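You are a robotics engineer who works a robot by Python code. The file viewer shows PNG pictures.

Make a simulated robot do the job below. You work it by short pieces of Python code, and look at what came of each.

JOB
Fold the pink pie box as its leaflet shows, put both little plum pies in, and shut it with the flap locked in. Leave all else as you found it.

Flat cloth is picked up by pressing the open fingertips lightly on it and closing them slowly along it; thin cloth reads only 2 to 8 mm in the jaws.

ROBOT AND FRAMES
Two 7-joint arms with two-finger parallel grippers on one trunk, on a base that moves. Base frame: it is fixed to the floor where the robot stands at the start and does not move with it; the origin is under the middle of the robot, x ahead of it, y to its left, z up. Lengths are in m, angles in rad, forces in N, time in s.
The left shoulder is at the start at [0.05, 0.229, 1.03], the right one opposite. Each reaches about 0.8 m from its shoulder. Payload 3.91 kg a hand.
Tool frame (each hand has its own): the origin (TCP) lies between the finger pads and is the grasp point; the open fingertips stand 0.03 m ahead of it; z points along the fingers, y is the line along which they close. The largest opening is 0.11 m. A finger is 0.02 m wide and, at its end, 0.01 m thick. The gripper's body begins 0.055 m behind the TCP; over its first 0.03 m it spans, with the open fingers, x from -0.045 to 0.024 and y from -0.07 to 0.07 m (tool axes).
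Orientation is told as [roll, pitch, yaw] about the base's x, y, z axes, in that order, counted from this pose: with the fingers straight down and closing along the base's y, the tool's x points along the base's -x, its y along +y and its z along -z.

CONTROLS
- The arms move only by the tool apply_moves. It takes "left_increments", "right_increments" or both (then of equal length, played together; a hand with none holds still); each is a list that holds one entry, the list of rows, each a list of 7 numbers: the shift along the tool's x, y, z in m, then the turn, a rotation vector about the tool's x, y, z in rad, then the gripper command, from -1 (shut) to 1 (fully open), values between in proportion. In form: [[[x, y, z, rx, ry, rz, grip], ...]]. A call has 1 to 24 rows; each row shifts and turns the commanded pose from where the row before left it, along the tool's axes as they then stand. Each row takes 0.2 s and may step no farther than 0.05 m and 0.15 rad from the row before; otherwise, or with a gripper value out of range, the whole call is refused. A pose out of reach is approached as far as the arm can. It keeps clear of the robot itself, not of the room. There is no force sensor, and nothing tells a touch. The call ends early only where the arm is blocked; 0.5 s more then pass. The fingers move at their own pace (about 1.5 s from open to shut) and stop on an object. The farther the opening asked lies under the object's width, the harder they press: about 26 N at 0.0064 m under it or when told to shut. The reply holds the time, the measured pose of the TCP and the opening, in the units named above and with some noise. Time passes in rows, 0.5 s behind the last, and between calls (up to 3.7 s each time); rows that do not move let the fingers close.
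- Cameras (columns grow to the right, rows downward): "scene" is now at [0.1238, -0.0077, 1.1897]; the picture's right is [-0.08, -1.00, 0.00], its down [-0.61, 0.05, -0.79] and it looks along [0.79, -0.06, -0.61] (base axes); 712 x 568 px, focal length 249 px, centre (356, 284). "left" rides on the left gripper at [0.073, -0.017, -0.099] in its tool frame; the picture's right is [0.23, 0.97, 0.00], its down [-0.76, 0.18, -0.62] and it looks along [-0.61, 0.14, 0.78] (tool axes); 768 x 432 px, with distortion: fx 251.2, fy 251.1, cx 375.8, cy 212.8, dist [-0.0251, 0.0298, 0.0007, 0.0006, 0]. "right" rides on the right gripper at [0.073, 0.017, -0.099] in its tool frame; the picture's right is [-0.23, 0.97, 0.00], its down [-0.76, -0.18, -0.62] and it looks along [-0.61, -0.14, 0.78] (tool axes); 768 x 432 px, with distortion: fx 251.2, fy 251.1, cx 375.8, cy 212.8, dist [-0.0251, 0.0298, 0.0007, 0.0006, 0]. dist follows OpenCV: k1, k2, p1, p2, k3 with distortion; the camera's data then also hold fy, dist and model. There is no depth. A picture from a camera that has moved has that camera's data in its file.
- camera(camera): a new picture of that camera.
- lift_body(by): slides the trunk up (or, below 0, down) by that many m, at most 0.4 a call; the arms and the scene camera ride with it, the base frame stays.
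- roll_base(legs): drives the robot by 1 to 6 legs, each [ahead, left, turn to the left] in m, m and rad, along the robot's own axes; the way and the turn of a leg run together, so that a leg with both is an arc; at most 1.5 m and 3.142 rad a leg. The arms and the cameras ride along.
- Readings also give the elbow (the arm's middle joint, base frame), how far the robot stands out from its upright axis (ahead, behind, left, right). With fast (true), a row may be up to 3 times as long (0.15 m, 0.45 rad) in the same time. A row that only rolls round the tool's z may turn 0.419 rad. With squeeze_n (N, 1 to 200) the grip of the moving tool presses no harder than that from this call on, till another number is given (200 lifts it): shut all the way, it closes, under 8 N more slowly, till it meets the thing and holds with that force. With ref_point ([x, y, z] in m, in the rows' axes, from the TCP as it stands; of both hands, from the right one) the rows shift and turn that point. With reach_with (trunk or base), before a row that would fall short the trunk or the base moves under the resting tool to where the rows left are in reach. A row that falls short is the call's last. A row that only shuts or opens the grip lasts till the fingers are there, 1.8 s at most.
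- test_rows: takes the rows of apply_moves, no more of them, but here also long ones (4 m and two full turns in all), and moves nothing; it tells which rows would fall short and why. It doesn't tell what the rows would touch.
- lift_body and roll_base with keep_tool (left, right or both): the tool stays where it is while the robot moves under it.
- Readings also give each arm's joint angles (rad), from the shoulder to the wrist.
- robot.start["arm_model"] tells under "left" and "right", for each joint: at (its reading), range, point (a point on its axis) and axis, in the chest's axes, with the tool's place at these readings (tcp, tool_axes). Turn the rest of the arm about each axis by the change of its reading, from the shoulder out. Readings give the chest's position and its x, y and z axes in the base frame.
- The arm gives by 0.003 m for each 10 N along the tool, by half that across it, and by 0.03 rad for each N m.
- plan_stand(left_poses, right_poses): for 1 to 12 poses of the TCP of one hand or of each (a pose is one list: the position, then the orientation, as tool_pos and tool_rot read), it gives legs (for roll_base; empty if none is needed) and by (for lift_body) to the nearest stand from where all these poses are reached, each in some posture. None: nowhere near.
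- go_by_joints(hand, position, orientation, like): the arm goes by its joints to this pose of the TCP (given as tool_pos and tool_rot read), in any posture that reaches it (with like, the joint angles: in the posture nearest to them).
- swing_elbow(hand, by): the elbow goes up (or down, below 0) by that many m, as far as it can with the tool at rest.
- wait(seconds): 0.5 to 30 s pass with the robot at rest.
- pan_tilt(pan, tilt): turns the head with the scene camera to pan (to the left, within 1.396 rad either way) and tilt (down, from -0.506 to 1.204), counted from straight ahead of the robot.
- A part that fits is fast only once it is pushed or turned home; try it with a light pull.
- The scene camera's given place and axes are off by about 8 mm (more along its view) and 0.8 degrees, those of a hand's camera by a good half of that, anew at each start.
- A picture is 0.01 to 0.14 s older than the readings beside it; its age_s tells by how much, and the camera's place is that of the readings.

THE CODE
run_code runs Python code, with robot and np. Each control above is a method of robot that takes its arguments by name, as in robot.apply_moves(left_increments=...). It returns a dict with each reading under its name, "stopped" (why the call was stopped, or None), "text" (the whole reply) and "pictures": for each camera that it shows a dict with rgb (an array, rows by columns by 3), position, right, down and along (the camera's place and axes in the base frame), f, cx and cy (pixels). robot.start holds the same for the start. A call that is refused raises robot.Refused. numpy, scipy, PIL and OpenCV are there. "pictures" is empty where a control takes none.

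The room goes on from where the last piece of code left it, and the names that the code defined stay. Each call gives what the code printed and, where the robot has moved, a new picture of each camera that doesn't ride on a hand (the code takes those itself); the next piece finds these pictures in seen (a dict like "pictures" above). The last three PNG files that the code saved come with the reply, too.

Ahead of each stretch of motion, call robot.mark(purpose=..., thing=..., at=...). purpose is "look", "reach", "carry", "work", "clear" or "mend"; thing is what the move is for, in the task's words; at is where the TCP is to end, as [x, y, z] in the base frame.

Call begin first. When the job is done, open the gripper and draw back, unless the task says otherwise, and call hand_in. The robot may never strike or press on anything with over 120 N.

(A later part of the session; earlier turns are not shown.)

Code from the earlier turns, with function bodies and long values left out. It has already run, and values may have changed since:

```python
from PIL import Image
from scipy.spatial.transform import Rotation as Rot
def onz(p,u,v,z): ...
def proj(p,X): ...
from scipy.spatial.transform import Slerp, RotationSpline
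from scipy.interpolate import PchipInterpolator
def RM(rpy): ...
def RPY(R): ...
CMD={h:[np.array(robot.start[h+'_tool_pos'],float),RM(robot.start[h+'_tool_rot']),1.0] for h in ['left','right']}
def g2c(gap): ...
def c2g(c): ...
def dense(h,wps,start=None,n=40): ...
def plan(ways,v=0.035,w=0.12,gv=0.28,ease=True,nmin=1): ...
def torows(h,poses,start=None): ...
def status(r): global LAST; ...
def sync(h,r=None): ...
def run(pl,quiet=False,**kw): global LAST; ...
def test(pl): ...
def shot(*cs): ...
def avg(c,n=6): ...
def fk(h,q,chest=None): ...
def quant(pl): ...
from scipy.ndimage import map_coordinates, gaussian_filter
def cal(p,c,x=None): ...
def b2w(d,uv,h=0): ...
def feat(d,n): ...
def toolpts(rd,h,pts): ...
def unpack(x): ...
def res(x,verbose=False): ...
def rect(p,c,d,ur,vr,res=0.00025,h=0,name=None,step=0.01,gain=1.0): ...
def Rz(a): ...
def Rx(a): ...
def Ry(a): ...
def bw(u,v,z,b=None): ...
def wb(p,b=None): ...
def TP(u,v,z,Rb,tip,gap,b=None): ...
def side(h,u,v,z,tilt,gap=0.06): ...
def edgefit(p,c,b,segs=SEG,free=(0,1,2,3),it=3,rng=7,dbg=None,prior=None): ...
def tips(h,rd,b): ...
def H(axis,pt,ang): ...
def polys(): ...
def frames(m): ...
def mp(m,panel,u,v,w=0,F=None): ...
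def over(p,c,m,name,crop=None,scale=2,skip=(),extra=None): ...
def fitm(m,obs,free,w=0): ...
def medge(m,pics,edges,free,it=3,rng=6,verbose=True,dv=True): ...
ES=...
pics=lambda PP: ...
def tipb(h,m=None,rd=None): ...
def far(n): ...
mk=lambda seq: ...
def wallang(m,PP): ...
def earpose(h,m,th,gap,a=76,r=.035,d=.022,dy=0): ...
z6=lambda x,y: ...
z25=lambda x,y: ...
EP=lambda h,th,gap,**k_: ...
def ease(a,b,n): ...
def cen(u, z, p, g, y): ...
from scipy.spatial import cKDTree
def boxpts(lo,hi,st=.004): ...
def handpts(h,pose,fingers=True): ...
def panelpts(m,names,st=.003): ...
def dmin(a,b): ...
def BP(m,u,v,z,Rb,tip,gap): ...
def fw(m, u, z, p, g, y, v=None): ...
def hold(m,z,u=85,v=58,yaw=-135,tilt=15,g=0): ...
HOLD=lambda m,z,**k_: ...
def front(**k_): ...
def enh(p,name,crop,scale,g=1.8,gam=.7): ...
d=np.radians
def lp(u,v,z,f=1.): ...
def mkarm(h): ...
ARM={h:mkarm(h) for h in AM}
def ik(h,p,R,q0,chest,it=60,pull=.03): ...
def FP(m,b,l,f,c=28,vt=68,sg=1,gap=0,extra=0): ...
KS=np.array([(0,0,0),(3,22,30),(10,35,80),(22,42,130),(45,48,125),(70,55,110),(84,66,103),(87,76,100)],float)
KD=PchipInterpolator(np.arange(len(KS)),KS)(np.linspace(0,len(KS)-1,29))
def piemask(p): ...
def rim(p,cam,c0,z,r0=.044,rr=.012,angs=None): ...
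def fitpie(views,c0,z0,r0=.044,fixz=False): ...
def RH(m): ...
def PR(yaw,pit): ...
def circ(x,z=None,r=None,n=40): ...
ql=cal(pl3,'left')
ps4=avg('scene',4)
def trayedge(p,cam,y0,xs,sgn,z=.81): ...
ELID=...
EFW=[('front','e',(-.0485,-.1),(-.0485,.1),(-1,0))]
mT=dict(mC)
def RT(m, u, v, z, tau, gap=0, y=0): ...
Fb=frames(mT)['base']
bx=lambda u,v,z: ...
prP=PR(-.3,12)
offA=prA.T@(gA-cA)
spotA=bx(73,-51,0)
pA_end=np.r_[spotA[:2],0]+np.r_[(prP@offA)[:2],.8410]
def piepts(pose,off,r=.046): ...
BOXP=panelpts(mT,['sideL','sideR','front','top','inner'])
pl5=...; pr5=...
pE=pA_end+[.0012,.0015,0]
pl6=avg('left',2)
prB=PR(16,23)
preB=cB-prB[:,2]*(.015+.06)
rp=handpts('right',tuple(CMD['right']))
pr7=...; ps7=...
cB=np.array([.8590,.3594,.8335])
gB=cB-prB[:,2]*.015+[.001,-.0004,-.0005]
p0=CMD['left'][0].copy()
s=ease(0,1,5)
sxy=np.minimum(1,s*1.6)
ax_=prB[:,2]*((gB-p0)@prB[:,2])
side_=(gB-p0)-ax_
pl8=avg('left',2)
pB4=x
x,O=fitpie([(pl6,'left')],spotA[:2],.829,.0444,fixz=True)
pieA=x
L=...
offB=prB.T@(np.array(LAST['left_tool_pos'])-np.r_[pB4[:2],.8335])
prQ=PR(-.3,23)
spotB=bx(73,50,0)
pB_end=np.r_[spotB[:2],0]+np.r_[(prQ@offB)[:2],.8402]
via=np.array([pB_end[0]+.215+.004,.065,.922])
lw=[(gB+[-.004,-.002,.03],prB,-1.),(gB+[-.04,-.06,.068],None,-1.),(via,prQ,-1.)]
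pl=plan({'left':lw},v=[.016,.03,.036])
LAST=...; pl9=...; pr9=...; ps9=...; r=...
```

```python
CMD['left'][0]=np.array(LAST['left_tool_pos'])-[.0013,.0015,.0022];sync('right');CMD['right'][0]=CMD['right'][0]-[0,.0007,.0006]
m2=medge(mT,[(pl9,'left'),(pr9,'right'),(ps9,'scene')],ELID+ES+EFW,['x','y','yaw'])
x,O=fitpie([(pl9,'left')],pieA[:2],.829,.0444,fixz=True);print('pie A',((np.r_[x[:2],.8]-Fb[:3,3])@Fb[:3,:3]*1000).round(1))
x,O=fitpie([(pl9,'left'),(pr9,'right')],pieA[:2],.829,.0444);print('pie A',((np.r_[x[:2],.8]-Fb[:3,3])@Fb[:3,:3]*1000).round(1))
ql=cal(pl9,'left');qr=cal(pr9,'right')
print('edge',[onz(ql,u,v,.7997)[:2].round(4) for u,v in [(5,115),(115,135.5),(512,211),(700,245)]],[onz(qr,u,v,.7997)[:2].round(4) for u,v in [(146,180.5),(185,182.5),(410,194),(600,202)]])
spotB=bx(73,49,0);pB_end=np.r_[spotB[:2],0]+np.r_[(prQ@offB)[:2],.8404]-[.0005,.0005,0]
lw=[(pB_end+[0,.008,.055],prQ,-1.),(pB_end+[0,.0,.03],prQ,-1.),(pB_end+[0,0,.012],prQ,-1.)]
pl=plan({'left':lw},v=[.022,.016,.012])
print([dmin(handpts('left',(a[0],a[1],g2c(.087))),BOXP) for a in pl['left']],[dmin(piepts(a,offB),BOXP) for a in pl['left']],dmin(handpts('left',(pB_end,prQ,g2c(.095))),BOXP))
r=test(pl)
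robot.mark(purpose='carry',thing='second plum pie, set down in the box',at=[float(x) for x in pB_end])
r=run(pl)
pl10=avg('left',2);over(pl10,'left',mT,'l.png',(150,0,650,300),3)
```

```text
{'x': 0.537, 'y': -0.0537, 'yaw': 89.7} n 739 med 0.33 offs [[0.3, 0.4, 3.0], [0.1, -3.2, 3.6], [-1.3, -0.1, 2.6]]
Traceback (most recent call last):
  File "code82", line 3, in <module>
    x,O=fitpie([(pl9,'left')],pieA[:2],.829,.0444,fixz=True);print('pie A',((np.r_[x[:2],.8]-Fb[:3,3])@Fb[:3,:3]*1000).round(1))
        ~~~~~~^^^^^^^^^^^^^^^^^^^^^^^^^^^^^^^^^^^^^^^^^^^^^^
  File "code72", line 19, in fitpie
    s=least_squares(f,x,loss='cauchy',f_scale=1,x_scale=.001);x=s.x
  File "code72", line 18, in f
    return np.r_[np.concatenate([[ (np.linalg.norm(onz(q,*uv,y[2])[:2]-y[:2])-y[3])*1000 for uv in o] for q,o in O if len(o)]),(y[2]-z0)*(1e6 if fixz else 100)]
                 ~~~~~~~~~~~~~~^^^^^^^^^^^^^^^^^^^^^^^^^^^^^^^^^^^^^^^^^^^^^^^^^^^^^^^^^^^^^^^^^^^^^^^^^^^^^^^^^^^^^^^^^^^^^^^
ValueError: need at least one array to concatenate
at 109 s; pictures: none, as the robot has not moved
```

```python
def rim(p,cam,c0,z,r0=.044,rr=.009,angs=None):
    q=cal(p,cam);a=np.asarray(p['rgb']).astype(float);S=gaussian_filter((a[...,1]-a[...,2])/(a.sum(2)+40),.5);out=[]
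    for t in np.radians(np.arange(0,360,6)):
        rs=np.arange(r0-rr,r0+rr,.0002);X=np.c_[c0[0]+rs*np.cos(t),c0[1]+rs*np.sin(t),np.full(len(rs),z)];uv=proj(q,X)
        if (uv<2).any() or (uv[:,0]>a.shape[1]-3).any() or (uv[:,1]>a.shape[0]-3).any(): continue
        v=map_coordinates(S,uv.T[::-1],order=1);hi=v.max()
        if hi<.08 or v[-1]>.03: continue
        j=len(v)-1-np.argmax(v[::-1]>(hi*.45+v[-1]*.55));out.append(uv[j])
    return np.array(out)
inb=lambda x:((np.r_[x[:2],x[2]]-Fb[:3,3])@Fb[:3,:3]*1000).round(1)
for vs in ([(pl9,'left')],[(pl6,'left')],[(pr9,'right')],[(ps7,'scene')]):
    x,O=fitpie(vs,pieA[:2],.829,.0444,fixz=True);print(vs[0][1],'pie A',inb(x))
ql=cal(pl9,'left');qr=cal(pr9,'right')
print('edge',[onz(ql,u,v,.7997)[:2].round(4) for u,v in [(5,115),(115,135.5),(512,211),(700,245)]],[onz(qr,u,v,.7997)[:2].round(4) for u,v in [(146,180.5),(185,182.5),(410,194),(600,202)]])
for pp_ in ([(pl9,'left')],[(pr9,'right')],[(ps9,'scene')]): m2=medge(mT,pp_,ELID+ES+EFW,['x','y','z','yaw'])
```

```text
pie [0.5899 0.0219 0.829  0.043 ] [40] med 0.7
left pie A [ 74.2 -51.5  28.2]
pie [0.5923 0.0241 0.829  0.0422] [58] med 0.63
left pie A [ 76.5 -53.9  28.2]
pie [0.5913 0.0224 0.829  0.0438] [60] med 0.77
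right pie A [ 74.8 -52.9  28.2]
pie [0.5901 0.0225 0.829  0.0442] [60] med 0.61
scene pie A [ 74.9 -51.7  28.2]
edge [array([0.4756, 0.3477]), array([0.4774, 0.2823]), array([ 0.4795, -0.0931]), array([ 0.4816, -0.3213])] [array([0.4794, 0.4493]), array([0.4803, 0.3178]), array([ 0.4825, -0.0866]), array([ 0.4852, -0.2351])]
{'x': 0.5353, 'y': -0.0533, 'z': 0.8036, 'yaw': 89.3} n 155 med 0.3 offs [[-0.0, -0.0, 0.0]]
{'x': 0.5374, 'y': -0.0569, 'z': 0.8044, 'yaw': 89.9} n 284 med 0.39 offs [[-0.0, 0.0, -0.0]]
{'x': 0.535, 'y': -0.054, 'z': 0.8037, 'yaw': 89.6} n 295 med 0.2 offs [[0.0, 0.0, 0.0]]
at 109 s; pictures: none, as the robot has not moved
```

```python
for pp_ in ([(pl5,'left')],[(pr7,'right')],[(pr5,'right')],[(ps7,'scene')],[(ps4,'scene')]): m2=medge(mT,pp_,ELID+ES+EFW,['x','y','z','yaw'])
print('flat edges only')
for pp_ in ([(ps7,'scene')],[(ps9,'scene')],[(pl9,'left')],[(pr7,'right')],[(pr9,'right')]): m2=medge(mT,pp_,ELID,['x','y','z','yaw']);m2=medge(mT,pp_,ELID,['x','y','yaw'])
print(pr7['position'],pr9['position'],ps7['position'],ps9['position'])
```

```text
{'x': 0.5379, 'y': -0.0517, 'z': 0.8009, 'yaw': 89.7} n 140 med 0.39 offs [[-0.0, 0.0, -0.0]]
{'x': 0.5379, 'y': -0.0573, 'z': 0.8051, 'yaw': 89.8} n 275 med 0.35 offs [[-0.0, 0.0, -0.0]]
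{'x': 0.5379, 'y': -0.0582, 'z': 0.8055, 'yaw': 89.8} n 176 med 0.46 offs [[-0.0, 0.0, -0.0]]
{'x': 0.5366, 'y': -0.0532, 'z': 0.8027, 'yaw': 89.5} n 342 med 0.3 offs [[-0.0, 0.0, -0.0]]
{'x': 0.5364, 'y': -0.0531, 'z': 0.8026, 'yaw': 89.4} n 328 med 0.3 offs [[-0.0, -0.0, 0.0]]
flat edges only
{'x': 0.5369, 'y': -0.0522, 'z': 0.801, 'yaw': 89.4} n 229 med 0.19 offs [[-0.0, 0.0, 0.0]]
{'x': 0.537, 'y': -0.0522, 'yaw': 89.4} n 229 med 0.2 offs [[0.0, 0.0, 0.1]]
{'x': 0.5352, 'y': -0.0531, 'z': 0.8018, 'yaw': 89.3} n 209 med 0.11 offs [[0.0, 0.0, -0.0]]
{'x': 0.5357, 'y': -0.0529, 'yaw': 89.3} n 209 med 0.11 offs [[0.0, 0.0, 0.6]]
{'x': 0.5365, 'y': -0.0533, 'z': 0.8036, 'yaw': 89.5} n 110 med 0.29 offs [[-0.0, -0.0, 0.0]]
{'x': 0.5364, 'y': -0.0532, 'yaw': 89.5} n 110 med 0.3 offs [[-0.0, -0.0, 2.7]]
{'x': 0.5375, 'y': -0.0542, 'z': 0.8034, 'yaw': 89.7} n 210 med 0.11 offs [[-0.0, -0.0, 0.0]]
{'x': 0.5375, 'y': -0.0541, 'yaw': 89.7} n 210 med 0.11 offs [[-0.0, 0.0, 2.5]]
{'x': 0.5376, 'y': -0.0513, 'z': 0.8012, 'yaw': 89.9} n 226 med 0.32 offs [[-0.0, 0.0, -0.0]]
{'x': 0.5376, 'y': -0.0512, 'yaw': 89.9} n 226 med 0.32 offs [[0.0, 0.0, 0.4]]
[ 0.6323 -0.169   1.0002] [ 0.6335 -0.1702  1.0001] [ 0.3021 -0.0084  1.1887] [ 0.0889 -0.0077  1.1897]
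at 109 s; pictures: none, as the robot has not moved
```

```python
mT.update(x=.5368,y=-.0527,yaw=89.5,z=.801);Fb=frames(mT)['base'];BOXP=panelpts(mT,['sideL','sideR','front','top','inner'])
spotB=bx(73,48.5,0);pB_end=np.r_[spotB[:2],0]+np.r_[(prQ@offB)[:2],.8404]-[.0005,.001,0]
lw=[(pB_end+[0,.008,.055],prQ,-1.),(pB_end+[0,.001,.03],prQ,-1.),(pB_end+[0,0,.008],prQ,-1.)]
pl=plan({'left':lw},v=[.022,.016,.012])
print([dmin(handpts('left',(a[0],a[1],g2c(.087))),BOXP) for a in pl['left']],[dmin(piepts(a,offB),BOXP) for a in pl['left']],dmin(handpts('left',(pB_end,prQ,g2c(.095))),BOXP))
r=test(pl)
robot.mark(purpose='carry',thing='second plum pie, set down in the box',at=[float(x) for x in pB_end])
r=run(pl)
pl10=avg('left',2);over(pl10,'left',mT,'l.png',(150,0,650,300),3)
cc=np.array(r['left_tool_pos'])-prQ@offB;print('pie B centre',inb(cc),'tips',tipb('left',mT))
pr10=avg('right',2);over(pr10,'right',mT,'r.png',(150,0,450,300),3)
```

```text
[61, 40, 26, 18, 12, 10, 10] [38, 27, 21, 17, 12, 11, 11] 6
7 rows; every row is in reach
left pos [0.4814 0.0253 0.8483] rot [-0.004, 0.403, 3.135] gap 0.0862 err mm [ 0.5  3.7 -0.1] rot err [ 0.004 -0.002  0.   ] 
   q [1.518, 0.332, -1.524, 1.66, 1.131, -1.511, -1.81] elbow [0.3155, 0.3094, 1.0151]
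right pos [ 0.5613 -0.1159  0.9154] rot [-0.402, 0.0, 3.139] gap 0.0 err mm [0.5 0.6 0.5] rot err [0. 0. 0.] 
   q [1.819, 0.412, -1.859, 1.028, -0.935, 1.319, 0.525] elbow [0.2984, -0.3341, 1.0941]
chest [-0.035, 0.001, 1.0297] base [-0.0337, -0.0002, -0.008] stopped None t 111.1
pie B centre [75.7 48.5 33.1] tips [[120.8, 44.5, 19.9], [34.6, 44.2, 19.5]]
at 111 s; pictures: scene, l.png, r.png
```

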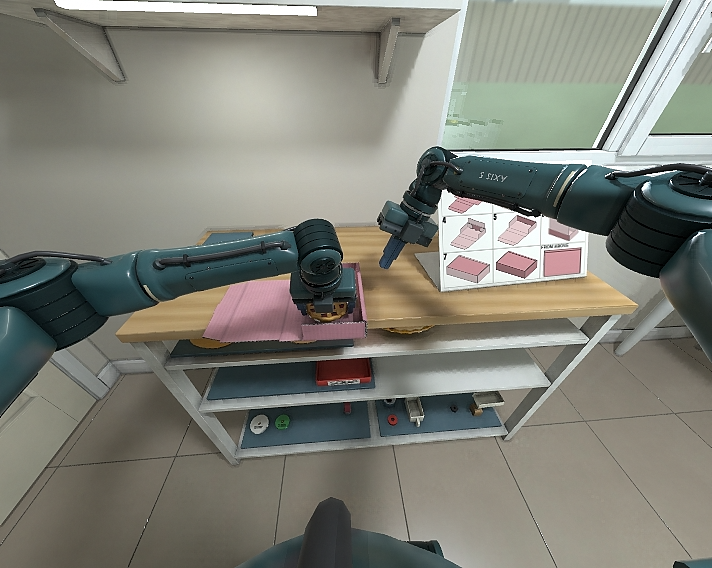

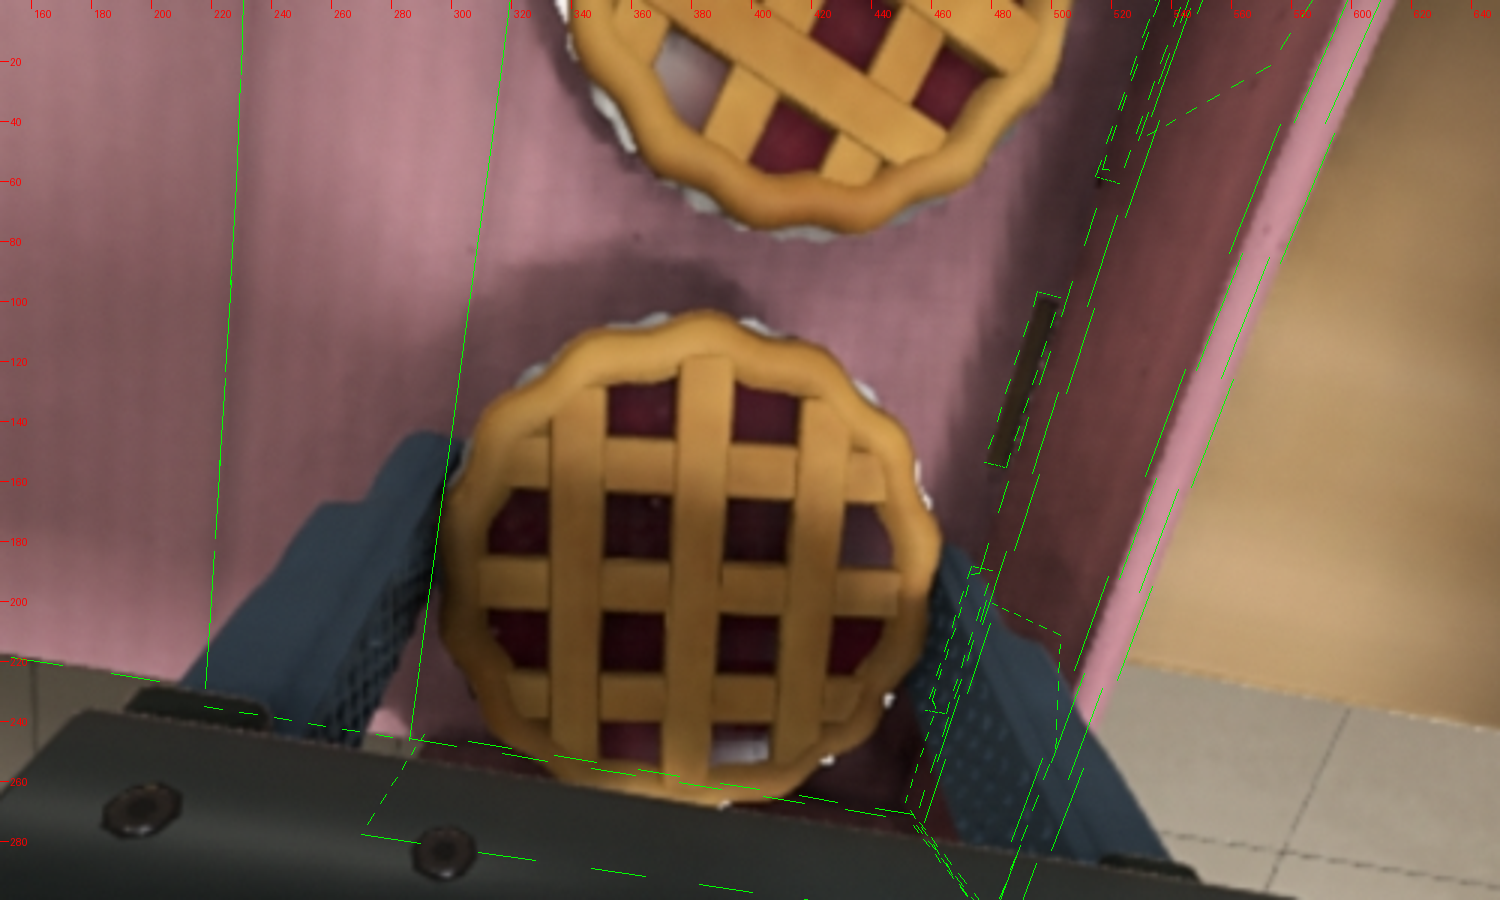

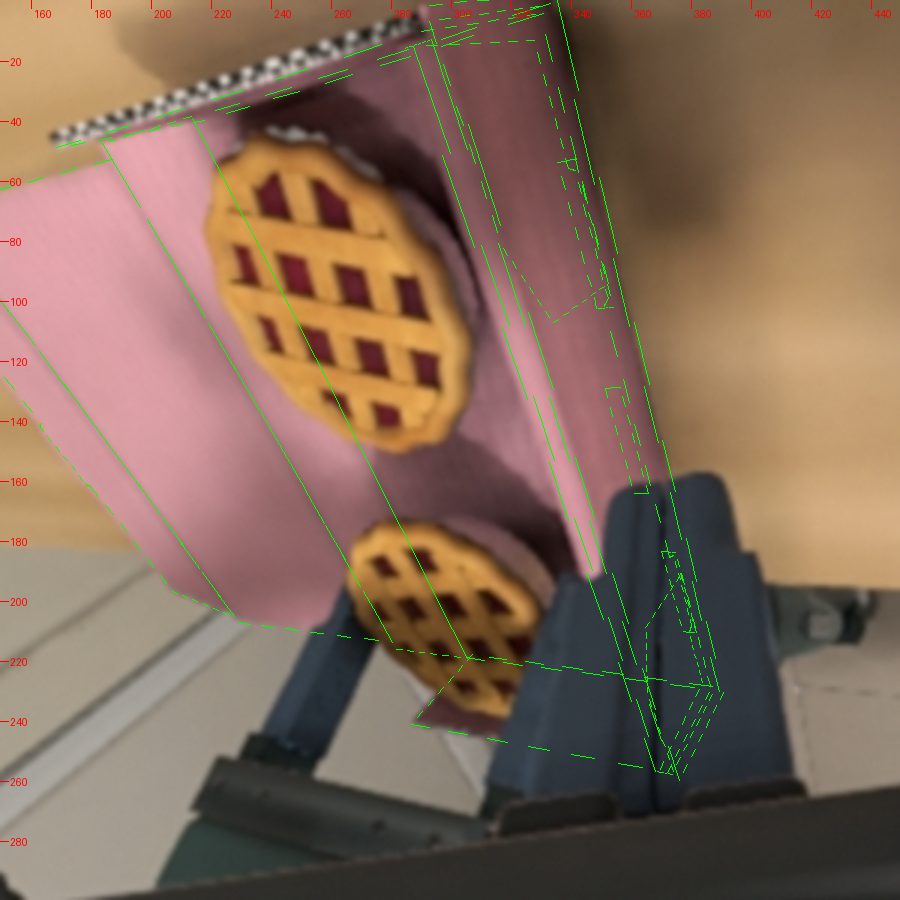

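```python
ch=np.array(LAST['chest position']);qn=np.array(LAST['left_joint angles'])
TAB=np.vstack([boxpts([.478,-.3,.77],[.50,.46,.8],.005),boxpts([.478,-.3,.799],[.7,.46,.8],.006),boxpts([.478,-.3,.5],[.49,.46,.70],.01)])
ALLB=panelpts(mT,['base','sideL','sideR','front','top','inner','back','lid','flap'])
w0=FP(mT,0,0,0,c=28,vt=66,sg=-1,gap=30)
def minnorm(q,poses,h='left'):
    Q=[];E=[]
    for p,R,_ in poses:
        q,e1,e2,pts=ik(h,p,R,q,ch,it=10,pull=0);Q.append(q);E.append(e1*100+e2)
    return np.array(Q),max(E)
KD=PchipInterpolator(np.arange(len(KS)),KS)(np.linspace(0,len(KS)-1,57))
pre=(w0[0]-[.065,0,0],w0[1],w0[2])
for q0 in ([-.4,.1,.08,2.25,.14,-.3,1.55],[-.4,.3,0,2.25,-.4,-.3,2.],[-.4,.5,-.15,2.25,-.9,-.5,2.5],[-.4,-.05,.2,2.25,.6,-.3,1.]):
    qs,e1,e2,pts=ik('left',pre[0],pre[1],q0,ch,pull=0)
    Q,E=minnorm(qs,[w0]+[FP(mT,*k,sg=-1) for k in KD])
    print('pre',qs.round(2),'elbow',pts[3].round(2),'E',round(E,3),'\n  min',Q.min(0).round(2),'\n  max',Q.max(0).round(2),'\n  end',Q[-1].round(2))
qs,e1,e2,pts=ik('left',pre[0],pre[1],[-.4,.2,.04,2.25,-.1,-.3,1.8],ch,pull=0);qpre=qs
for up in ([.46,.04,.93],[.42,.08,.95],[.40,.12,.96]):
    Ru=PR(0,35);qu,_,_,_=ik('left',np.array(up),Ru,qn,ch,pull=0);out=[]
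    for a in np.linspace(0,1,13):
        p,R,J,pts=ARM['left'](qu*(1-a)+qpre*a);HP=handpts('left',(p+ch,R,g2c(.03)));out.append((dmin(HP,ALLB),dmin(HP,TAB),(p+ch).round(2).tolist()))
    print(up,qu.round(2),out)
```

```text
pre [-0.47  0.1   0.09  2.29  0.15 -0.25  1.56] elbow [-0.11  0.26  0.75] E 0.0 
  min [-0.24  0.1  -1.55  1.86 -0.67 -1.64 -1.54] 
  max [ 0.9   0.7   0.06  2.37  0.14 -0.32  1.55] 
  end [ 0.9   0.17 -1.55  1.86 -0.67 -1.64 -1.54]
pre [-0.48  0.24  0.02  2.29 -0.32 -0.26  2.1 ] elbow [-0.11  0.3   0.75] E 0.0 
  min [-0.24  0.16 -1.68  1.86 -0.56 -1.72 -1.43] 
  max [ 1.03  0.8  -0.04  2.37 -0.29 -0.33  2.1 ] 
  end [ 1.03  0.16 -1.68  1.86 -0.56 -1.72 -1.43]
pre [-0.47  0.45 -0.09  2.29 -0.8  -0.38  2.7 ] elbow [-0.09  0.36  0.77] E 0.0 
  min [-0.22  0.15 -1.77  1.86 -0.69 -1.77 -1.33] 
  max [ 1.14  0.92 -0.19  2.37 -0.46 -0.45  2.68] 
  end [ 1.14  0.15 -1.77  1.86 -0.47 -1.77 -1.33]
pre [-0.45 -0.05  0.16  2.29  0.61 -0.31  1.  ] elbow [-0.1   0.22  0.74] E 0.0 
  min [-0.22 -0.09 -1.37  1.86 -0.81 -1.51 -1.68] 
  max [ 0.71  0.55  0.18  2.37  0.56 -0.39  1.  ] 
  end [ 0.71  0.15 -1.37  1.86 -0.81 -1.51 -1.68]
[0.46, 0.04, 0.93] [ 1.65  0.41 -1.48  1.89  1.07 -1.6  -1.69] [(65, 100, [0.46, 0.04, 0.93]), (36, 79, [0.45, -0.0, 0.91]), (21, 76, [0.44, -0.04, 0.91]), (25, 80, [0.43, -0.06, 0.91]), (41, 90, [0.43, -0.07, 0.92]), (33, 99, [0.44, -0.06, 0.92]), (43, 100, [0.45, -0.04, 0.92]), (40, 84, [0.46, -0.0, 0.91]), (24, 56, [0.46, 0.04, 0.9]), (17, 45, [0.46, 0.1, 0.87]), (14, 22, [0.44, 0.15, 0.85]), (0, 30, [0.42, 0.21, 0.82]), (37, 69, [0.38, 0.26, 0.8])]
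[0.42, 0.08, 0.95] [ 1.68  0.56 -1.43  2.09  1.14 -1.67 -1.66] [(73, 129, [0.42, 0.08, 0.95]), (52, 113, [0.42, 0.03, 0.94]), (47, 108, [0.41, -0.0, 0.93]), (49, 111, [0.41, -0.03, 0.93]), (56, 119, [0.41, -0.04, 0.94]), (63, 126, [0.42, -0.04, 0.94]), (59, 121, [0.43, -0.02, 0.94]), (63, 109, [0.44, 0.01, 0.94]), (48, 77, [0.45, 0.05, 0.92]), (30, 65, [0.45, 0.1, 0.89]), (29, 37, [0.44, 0.16, 0.86]), (3, 32, [0.41, 0.21, 0.83]), (37, 69, [0.38, 0.26, 0.8])]
[0.4, 0.12, 0.96] [ 1.7   0.7  -1.39  2.21  1.2  -1.67 -1.68] [(90, 147, [0.4, 0.12, 0.96]), (69, 130, [0.4, 0.07, 0.95]), (61, 122, [0.4, 0.03, 0.94]), (61, 123, [0.4, 0.01, 0.94]), (67, 130, [0.4, -0.01, 0.95]), (77, 138, [0.41, -0.01, 0.95]), (71, 130, [0.42, 0.0, 0.95]), (76, 124, [0.43, 0.03, 0.95]), (65, 89, [0.44, 0.06, 0.93]), (39, 73, [0.45, 0.11, 0.9]), (37, 47, [0.44, 0.16, 0.87]), (8, 34, [0.41, 0.21, 0.84]), (37, 69, [0.38, 0.26, 0.8])]
at 111 s; pictures: none, as the robot has not moved
```

```python
rp=handpts('right',(np.array(LAST['right_tool_pos']),RM(LAST['right_tool_rot']),-1.))
KT=cKDTree(np.vstack([ALLB,TAB]));KR=cKDTree(rp)
HP0=handpts('left',(np.zeros(3),np.eye(3),g2c(.03)))[::5]
res_=[]
for up,pit in (([.44,.08,.94],35),([.43,.14,.95],35),([.42,.14,.95],55),([.43,.2,.95],55)):
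    Ru=PR(0,pit);qu,_,_,_=ik('left',np.array(up),Ru,qn,ch,pull=0)
    for en in ([.385,.262,.84],[.39,.262,.86],[.375,.262,.83],[.40,.25,.88]):
        for rol in (0,25):
            Re=w0[1]@Rz(d(rol));qe,e1,e2,pts=ik('left',np.array(en),Re,qpre-[0,0,0,0,0,0,d(rol)],ch,pull=0);c1=1;c2=1;dev=0;zmin=9
            for a in np.linspace(0,1,17):
                p,R,J,_=ARM['left'](qu*(1-a)+qe*a);p=p+ch;HP=p+HP0@R.T;c1=min(c1,KT.query(HP)[0].min());c2=min(c2,KR.query(HP)[0].min())
                u_=np.array(en)-up;t=np.clip((p-up)@u_/(u_@u_),0,1);dev=max(dev,np.linalg.norm(p-up-t*u_));zmin=min(zmin,p[2])
            res_.append((round(c1*1000),round(c2*1000),round(dev,3),round(zmin,3),up,pit,en,rol,qu[3].round(2),qe.round(2).tolist()))
for x in sorted(res_,key=lambda x:-x[0])[:16]: print(x)
```

```text
(55, 129, np.float64(0.138), np.float64(0.88), [0.42, 0.14, 0.95], 55, [0.4, 0.25, 0.88], 0, np.float64(2.37), [-0.28, 0.2, 0.01, 2.44, -0.06, -0.6, 1.82])
(55, 139, np.float64(0.163), np.float64(0.88), [0.43, 0.2, 0.95], 55, [0.4, 0.25, 0.88], 0, np.float64(2.38), [-0.28, 0.2, 0.01, 2.44, -0.06, -0.6, 1.82])
(54, 129, np.float64(0.138), np.float64(0.88), [0.42, 0.14, 0.95], 55, [0.4, 0.25, 0.88], 25, np.float64(2.37), [-0.28, 0.2, 0.01, 2.44, -0.06, -0.6, 1.39])
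(54, 139, np.float64(0.163), np.float64(0.88), [0.43, 0.2, 0.95], 55, [0.4, 0.25, 0.88], 25, np.float64(2.38), [-0.28, 0.2, 0.01, 2.44, -0.06, -0.6, 1.39])
(49, 111, np.float64(0.134), np.float64(0.88), [0.43, 0.14, 0.95], 35, [0.4, 0.25, 0.88], 0, np.float64(2.14), [-0.28, 0.2, 0.01, 2.44, -0.06, -0.6, 1.82])
(49, 110, np.float64(0.133), np.float64(0.88), [0.43, 0.14, 0.95], 35, [0.4, 0.25, 0.88], 25, np.float64(2.14), [-0.28, 0.2, 0.01, 2.44, -0.06, -0.6, 1.39])
(43, 111, np.float64(0.132), np.float64(0.86), [0.43, 0.14, 0.95], 35, [0.39, 0.262, 0.86], 25, np.float64(2.14), [-0.36, 0.22, 0.05, 2.42, -0.05, -0.49, 1.4])
(43, 128, np.float64(0.136), np.float64(0.86), [0.42, 0.14, 0.95], 55, [0.39, 0.262, 0.86], 25, np.float64(2.37), [-0.36, 0.22, 0.05, 2.42, -0.05, -0.49, 1.4])
(43, 139, np.float64(0.161), np.float64(0.86), [0.43, 0.2, 0.95], 55, [0.39, 0.262, 0.86], 25, np.float64(2.38), [-0.36, 0.22, 0.05, 2.42, -0.05, -0.49, 1.4])
(41, 96, np.float64(0.114), np.float64(0.88), [0.44, 0.08, 0.94], 35, [0.4, 0.25, 0.88], 0, np.float64(2.03), [-0.28, 0.2, 0.01, 2.44, -0.06, -0.6, 1.82])
(41, 95, np.float64(0.114), np.float64(0.88), [0.44, 0.08, 0.94], 35, [0.4, 0.25, 0.88], 25, np.float64(2.03), [-0.28, 0.2, 0.01, 2.44, -0.06, -0.6, 1.39])
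(41, 112, np.float64(0.132), np.float64(0.86), [0.43, 0.14, 0.95], 35, [0.39, 0.262, 0.86], 0, np.float64(2.14), [-0.36, 0.22, 0.05, 2.42, -0.05, -0.49, 1.84])
(41, 128, np.float64(0.136), np.float64(0.86), [0.42, 0.14, 0.95], 55, [0.39, 0.262, 0.86], 0, np.float64(2.37), [-0.36, 0.22, 0.05, 2.42, -0.05, -0.49, 1.84])
(41, 140, np.float64(0.161), np.float64(0.86), [0.43, 0.2, 0.95], 55, [0.39, 0.262, 0.86], 0, np.float64(2.38), [-0.36, 0.22, 0.05, 2.42, -0.05, -0.49, 1.84])
(38, 97, np.float64(0.112), np.float64(0.86), [0.44, 0.08, 0.94], 35, [0.39, 0.262, 0.86], 0, np.float64(2.03), [-0.36, 0.22, 0.05, 2.42, -0.05, -0.49, 1.84])
(38, 97, np.float64(0.112), np.float64(0.86), [0.44, 0.08, 0.94], 35, [0.39, 0.262, 0.86], 25, np.float64(2.03), [-0.36, 0.22, 0.05, 2.42, -0.05, -0.49, 1.4])
at 111 s; pictures: none, as the robot has not moved
```

```python
pE=CMD['left'][0]+[0,-.0038,-.0073];p0=CMD['left'][0].copy()
L=[(p0+[0,-.0032,-.003],prQ,-1.),(pE+[0,0,.001],prQ,-1.),(pE,prQ,-1.),(pE,prQ,-1.)]+[(pE,prQ,g2c(.094))]*2
robot.mark(purpose='carry',thing='second plum pie, set down in the box',at=[float(x) for x in pE])
r=run({'left':L});print(tipb('left',mT))
pl11=avg('left',2);over(pl11,'left',mT,'a.png',(150,0,650,300),2.5)
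x,O=fitpie([(pl11,'left')],spotB[:2],.829,.0444,fixz=True);print('pie B',inb(x))
up=np.array([.43,.14,.95]);Ru=PR(0,40)
lw=[(pE+[-.006,0,.03],prQ,g2c(.094)),(pE+[-.016,.012,.066],PR(0,27),g2c(.094)),(up,Ru,g2c(.03))]
pl=quant(plan({'left':lw},v=[.016,.022,.03],gv=.3))
print('box',[dmin(handpts('left',a),BOXP) for a in pl['left']],'hands',min(dmin(handpts('left',a),rp) for a in pl['left']))
r=test(pl)
if 'short' not in r['text'] and abs(LAST['left_finger_gap']-.094)<.003:
    robot.mark(purpose='reach',thing='flap of the pie box',at=[float(x) for x in w0[0]])
    r=run(pl)
    pl12=avg('left',3);ps12=avg('scene',3);pr12=avg('right',3)
    over(pl12,'left',mT,'l.png',None,2);over(ps12,'scene',mT,'s.png',(180,200,440,400),5)
```

```text
left pos [0.4824 0.0198 0.8422] rot [-0.002, 0.403, 3.135] gap 0.0943 err mm [1.5 2.  1.1] rot err [ 0.002 -0.002 -0.001] 
   q [1.506, 0.321, -1.531, 1.648, 1.121, -1.501, -1.806] elbow [0.3148, 0.3054, 1.014]
right pos [ 0.5612 -0.1159  0.9154] rot [-0.402, 0.0, 3.139] gap 0.0 err mm [0.4 0.6 0.5] rot err [0. 0. 0.] 
   q [1.819, 0.412, -1.859, 1.028, -0.935, 1.319, 0.525] elbow [0.2984, -0.3341, 1.0941]
chest [-0.035, 0.001, 1.0297] base [-0.0336, -0.0002, -0.008] stopped None t 112.6
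[[119.3, 43.4, 13.7], [25.0, 43.1, 13.5]]
pie [0.4872 0.0203 0.829  0.0429] [59] med 0.63
pie B [72.5 50.3 28. ]
box [3, 4, 11, 30, 53, 60, 67, 76, 87] hands 82
9 rows; every row is in reach
left pos [0.4304 0.1442 0.9517] rot [-0.001, 0.698, -3.139] gap 0.0704 err mm [0.4 4.2 1.7] rot err [0.001 0.    0.003] 
   q [1.669, 0.787, -1.431, 2.203, 1.061, -1.587, -1.752] elbow [0.251, 0.4347, 1.056]
right pos [ 0.5613 -0.1162  0.9152] rot [-0.402, 0.0, 3.139] gap 0.0 err mm [0.5 0.3 0.3] rot err [0. 0. 0.] 
   q [1.819, 0.412, -1.859, 1.028, -0.935, 1.319, 0.525] elbow [0.2984, -0.3341, 1.0941]
chest [-0.0349, 0.0008, 1.0298] base [-0.0336, -0.0002, -0.008] stopped None t 115.0
at 116 s; pictures: scene, a.png, l.png, s.png
```

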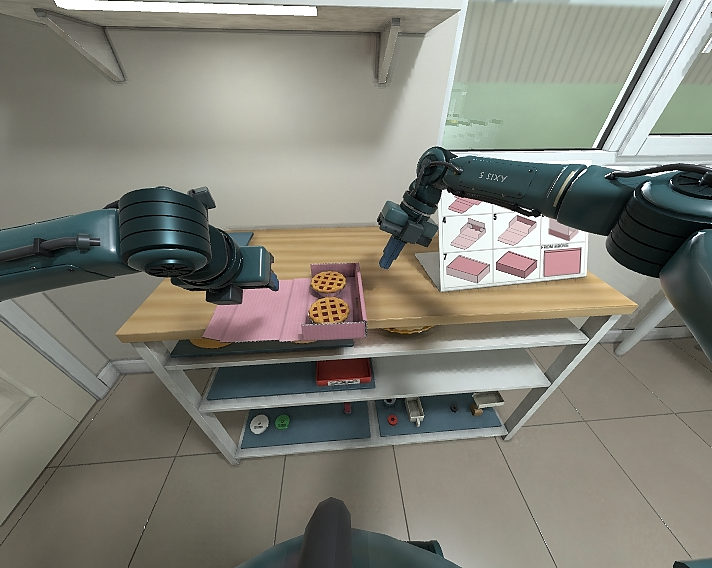

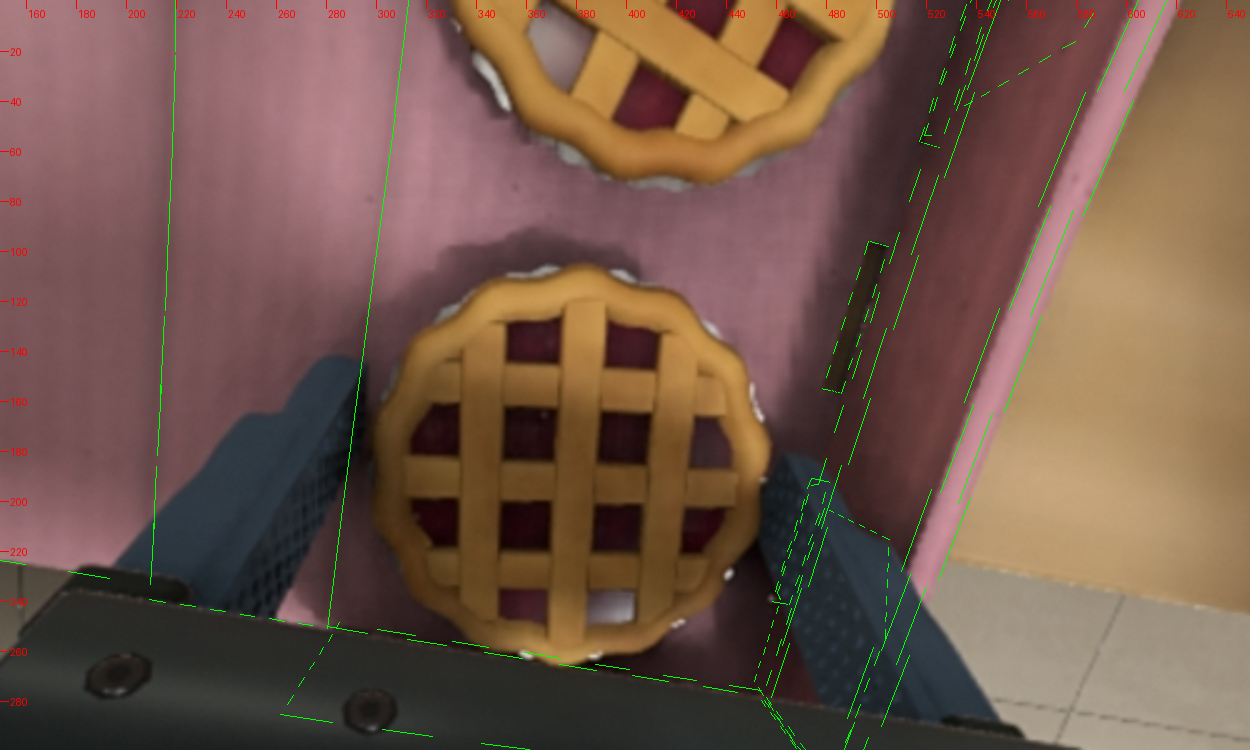

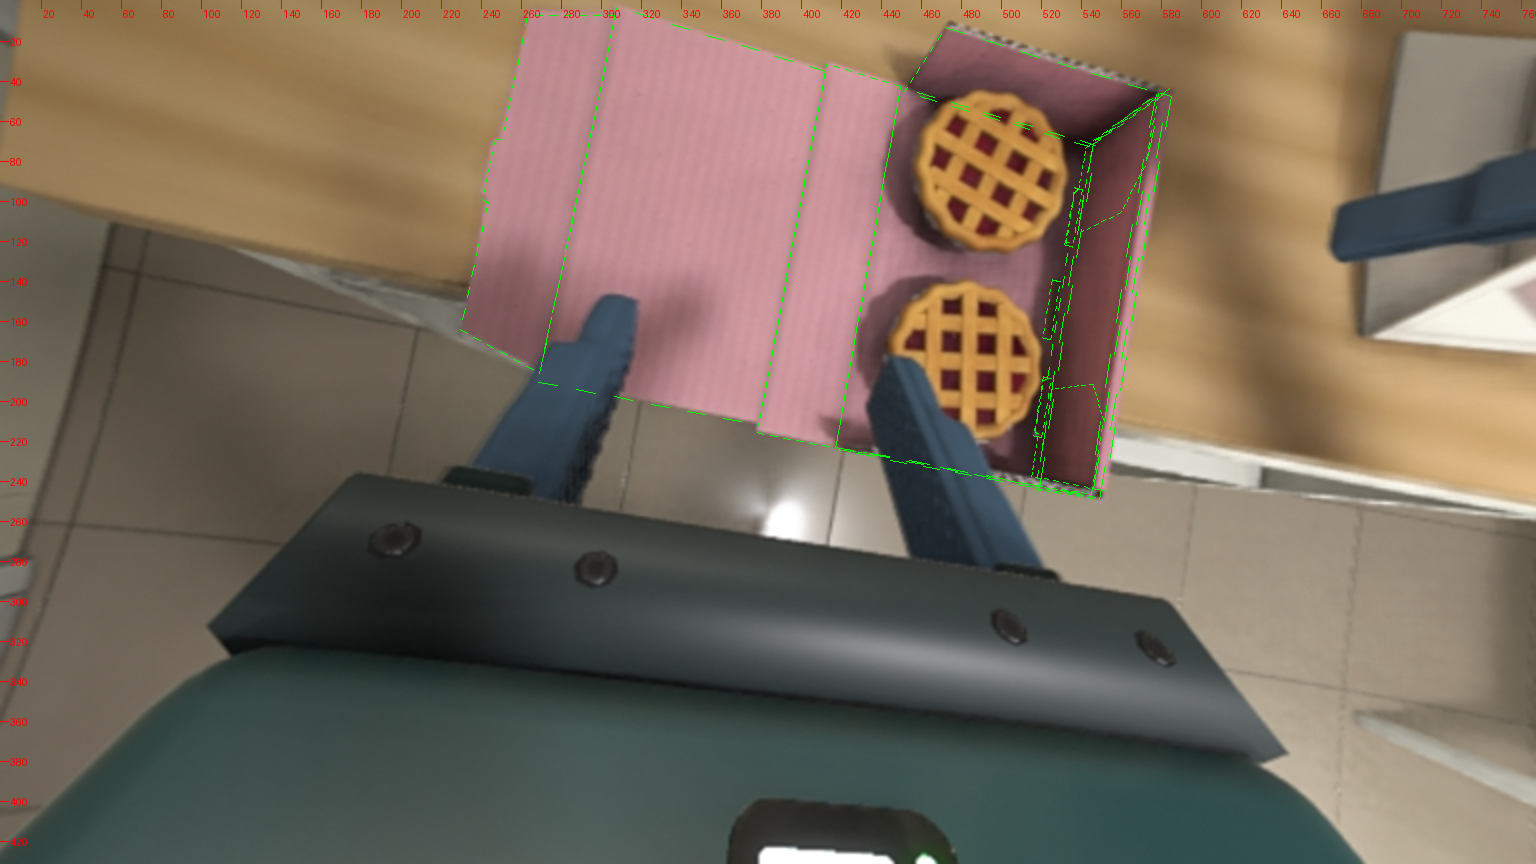

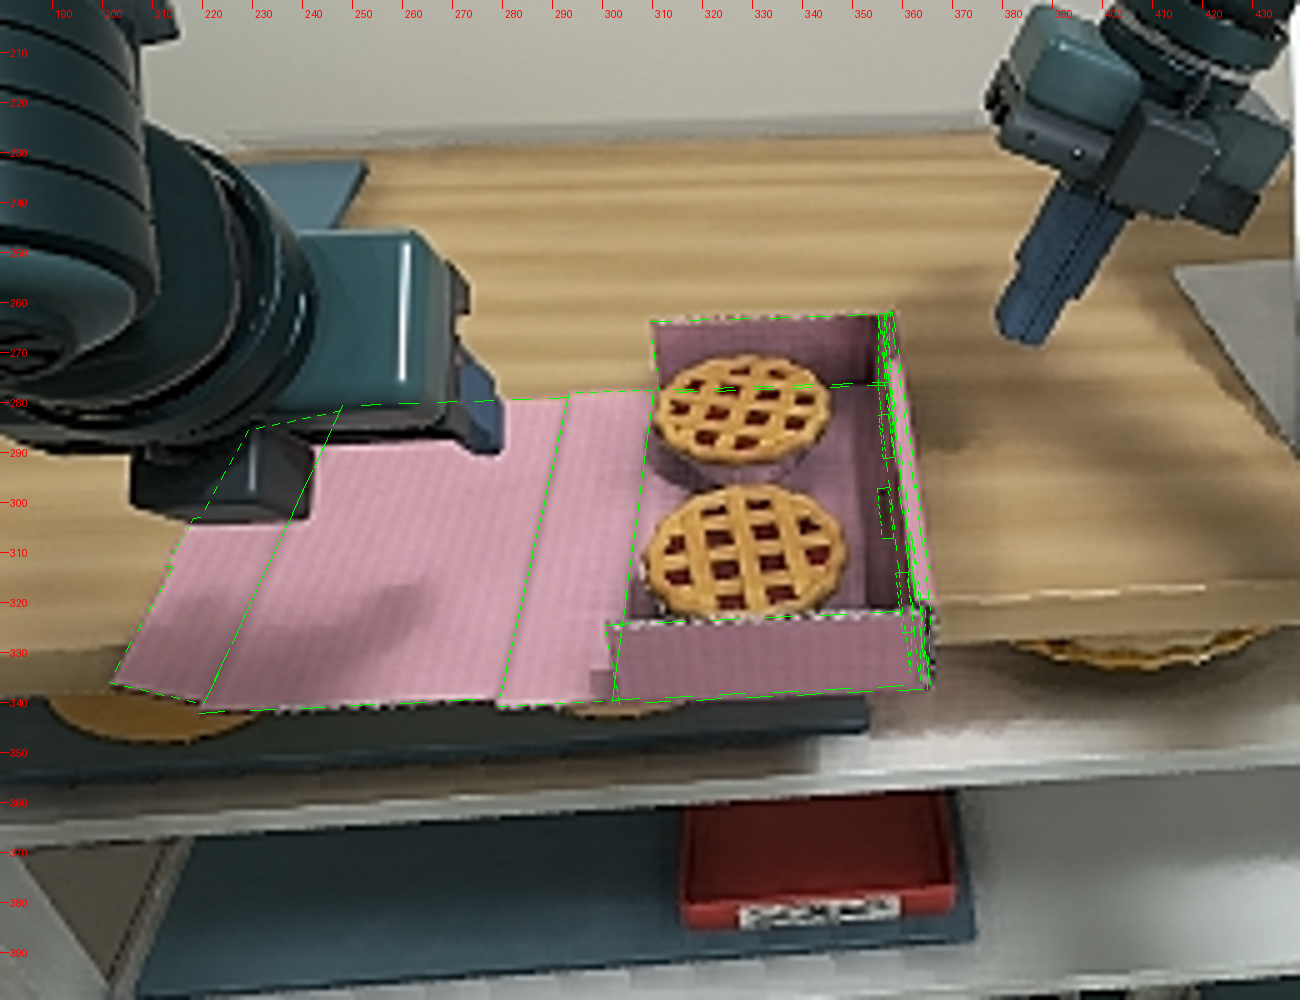

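```python
qn=np.array(LAST['left_joint angles']);ch=np.array(LAST['chest position'])
en=np.array([.388,.262,.862]);Re=w0[1]@Rz(d(12));qe,e1,e2,pts=ik('left',en,Re,[-.36,.18,.05,2.42,0,-.49,1.55],ch,pull=0);print(qe.round(2),e1,e2,RPY(Re))
HP0=handpts('left',(np.zeros(3),np.eye(3),g2c(.06)))[::3];out=[]
for a in np.linspace(0,1,17):
    p,R,J,_=ARM['left'](qn*(1-a)+qe*a);HP=p+ch+HP0@R.T;out.append((round(KT.query(HP)[0].min()*1000),round(KR.query(HP)[0].min()*1000)))
print(out, abs(RM(RPY(Re))-Re).max())
robot.mark(purpose='reach',thing='flap of the pie box',at=[float(x) for x in w0[0]])
r=robot.go_by_joints(hand='left',position=[float(x) for x in en],orientation=[float(x) for x in RPY(Re)],like=[float(x) for x in qe]);LAST=r;print(r['text'])
CMD['left'][0]=en.copy();CMD['left'][1]=Re.copy();status(r)
pl13=avg('left',3);ps13=avg('scene',3)
over(pl13,'left',mT,'l.png',None,2);over(ps13,'scene',mT,'s.png',(140,220,440,420),4.5)
```

```text
[-0.37  0.19  0.07  2.43  0.01 -0.5   1.56] 2.5438405243138006e-16 5.359725339179684e-16 [-1.57079633 -0.20943951  1.56206968]
[(84, 192), (75, 171), (55, 150), (43, 132), (46, 120), (52, 113), (62, 108), (73, 107), (85, 113), (90, 125), (94, 136), (92, 146), (87, 170), (71, 204), (60, 249), (40, 299), (37, 348)] 2.422107653332617e-16
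clock: 121.7
left_tool_pos: [0.3886, 0.2622, 0.863]
left_tool_rot: [-1.57, -0.207, 1.564]
left_finger_gap: 0.03
left_joint angles: [-0.084, 1.136, -0.559, 2.436, -0.787, -0.988, 2.979]
left_elbow: [0.024, 0.5069, 0.8892]
right_tool_pos: [0.5612, -0.1159, 0.9156]
right_tool_rot: [-0.402, 0.0, 3.139]
right_finger_gap: 0.0
right_joint angles: [1.822, 0.41, -1.859, 1.026, -0.934, 1.323, 0.525]
right_elbow: [0.2984, -0.3341, 1.0941]
trunk travel left (down, up): [-0.25, 0.253]
robot x, y, heading: [-0.0336, -0.0002, -0.008]
stands out: [0.697, 0.295, 0.576, 0.405]
chest position: [-0.0344, -0.0006, 1.0294]
chest axes: [[1.0, -0.0041, 0.0], [0.0041, 1.0, 0.0], [0.0, 0.0, 1.0]]
head pan, tilt: [-0.082, 0.658]
left pos [0.3886 0.2622 0.863 ] rot [-1.57, -0.207, 1.564] gap 0.03 err mm [0.6 0.2 1. ] rot err [-0.002  0.001  0.002] 
   q [-0.084, 1.136, -0.559, 2.436, -0.787, -0.988, 2.979] elbow [0.024, 0.5069, 0.8892]
right pos [ 0.5612 -0.1159  0.9156] rot [-0.402, 0.0, 3.139] gap 0.0 err mm [0.4 0.6 0.7] rot err [0. 0. 0.] 
   q [1.822, 0.41, -1.859, 1.026, -0.934, 1.323, 0.525] elbow [0.2984, -0.3341, 1.0941]
chest [-0.0344, -0.0006, 1.0294] base [-0.0336, -0.0002, -0.008] stopped None t 121.7
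at 122 s; pictures: scene, l.png, s.png
```

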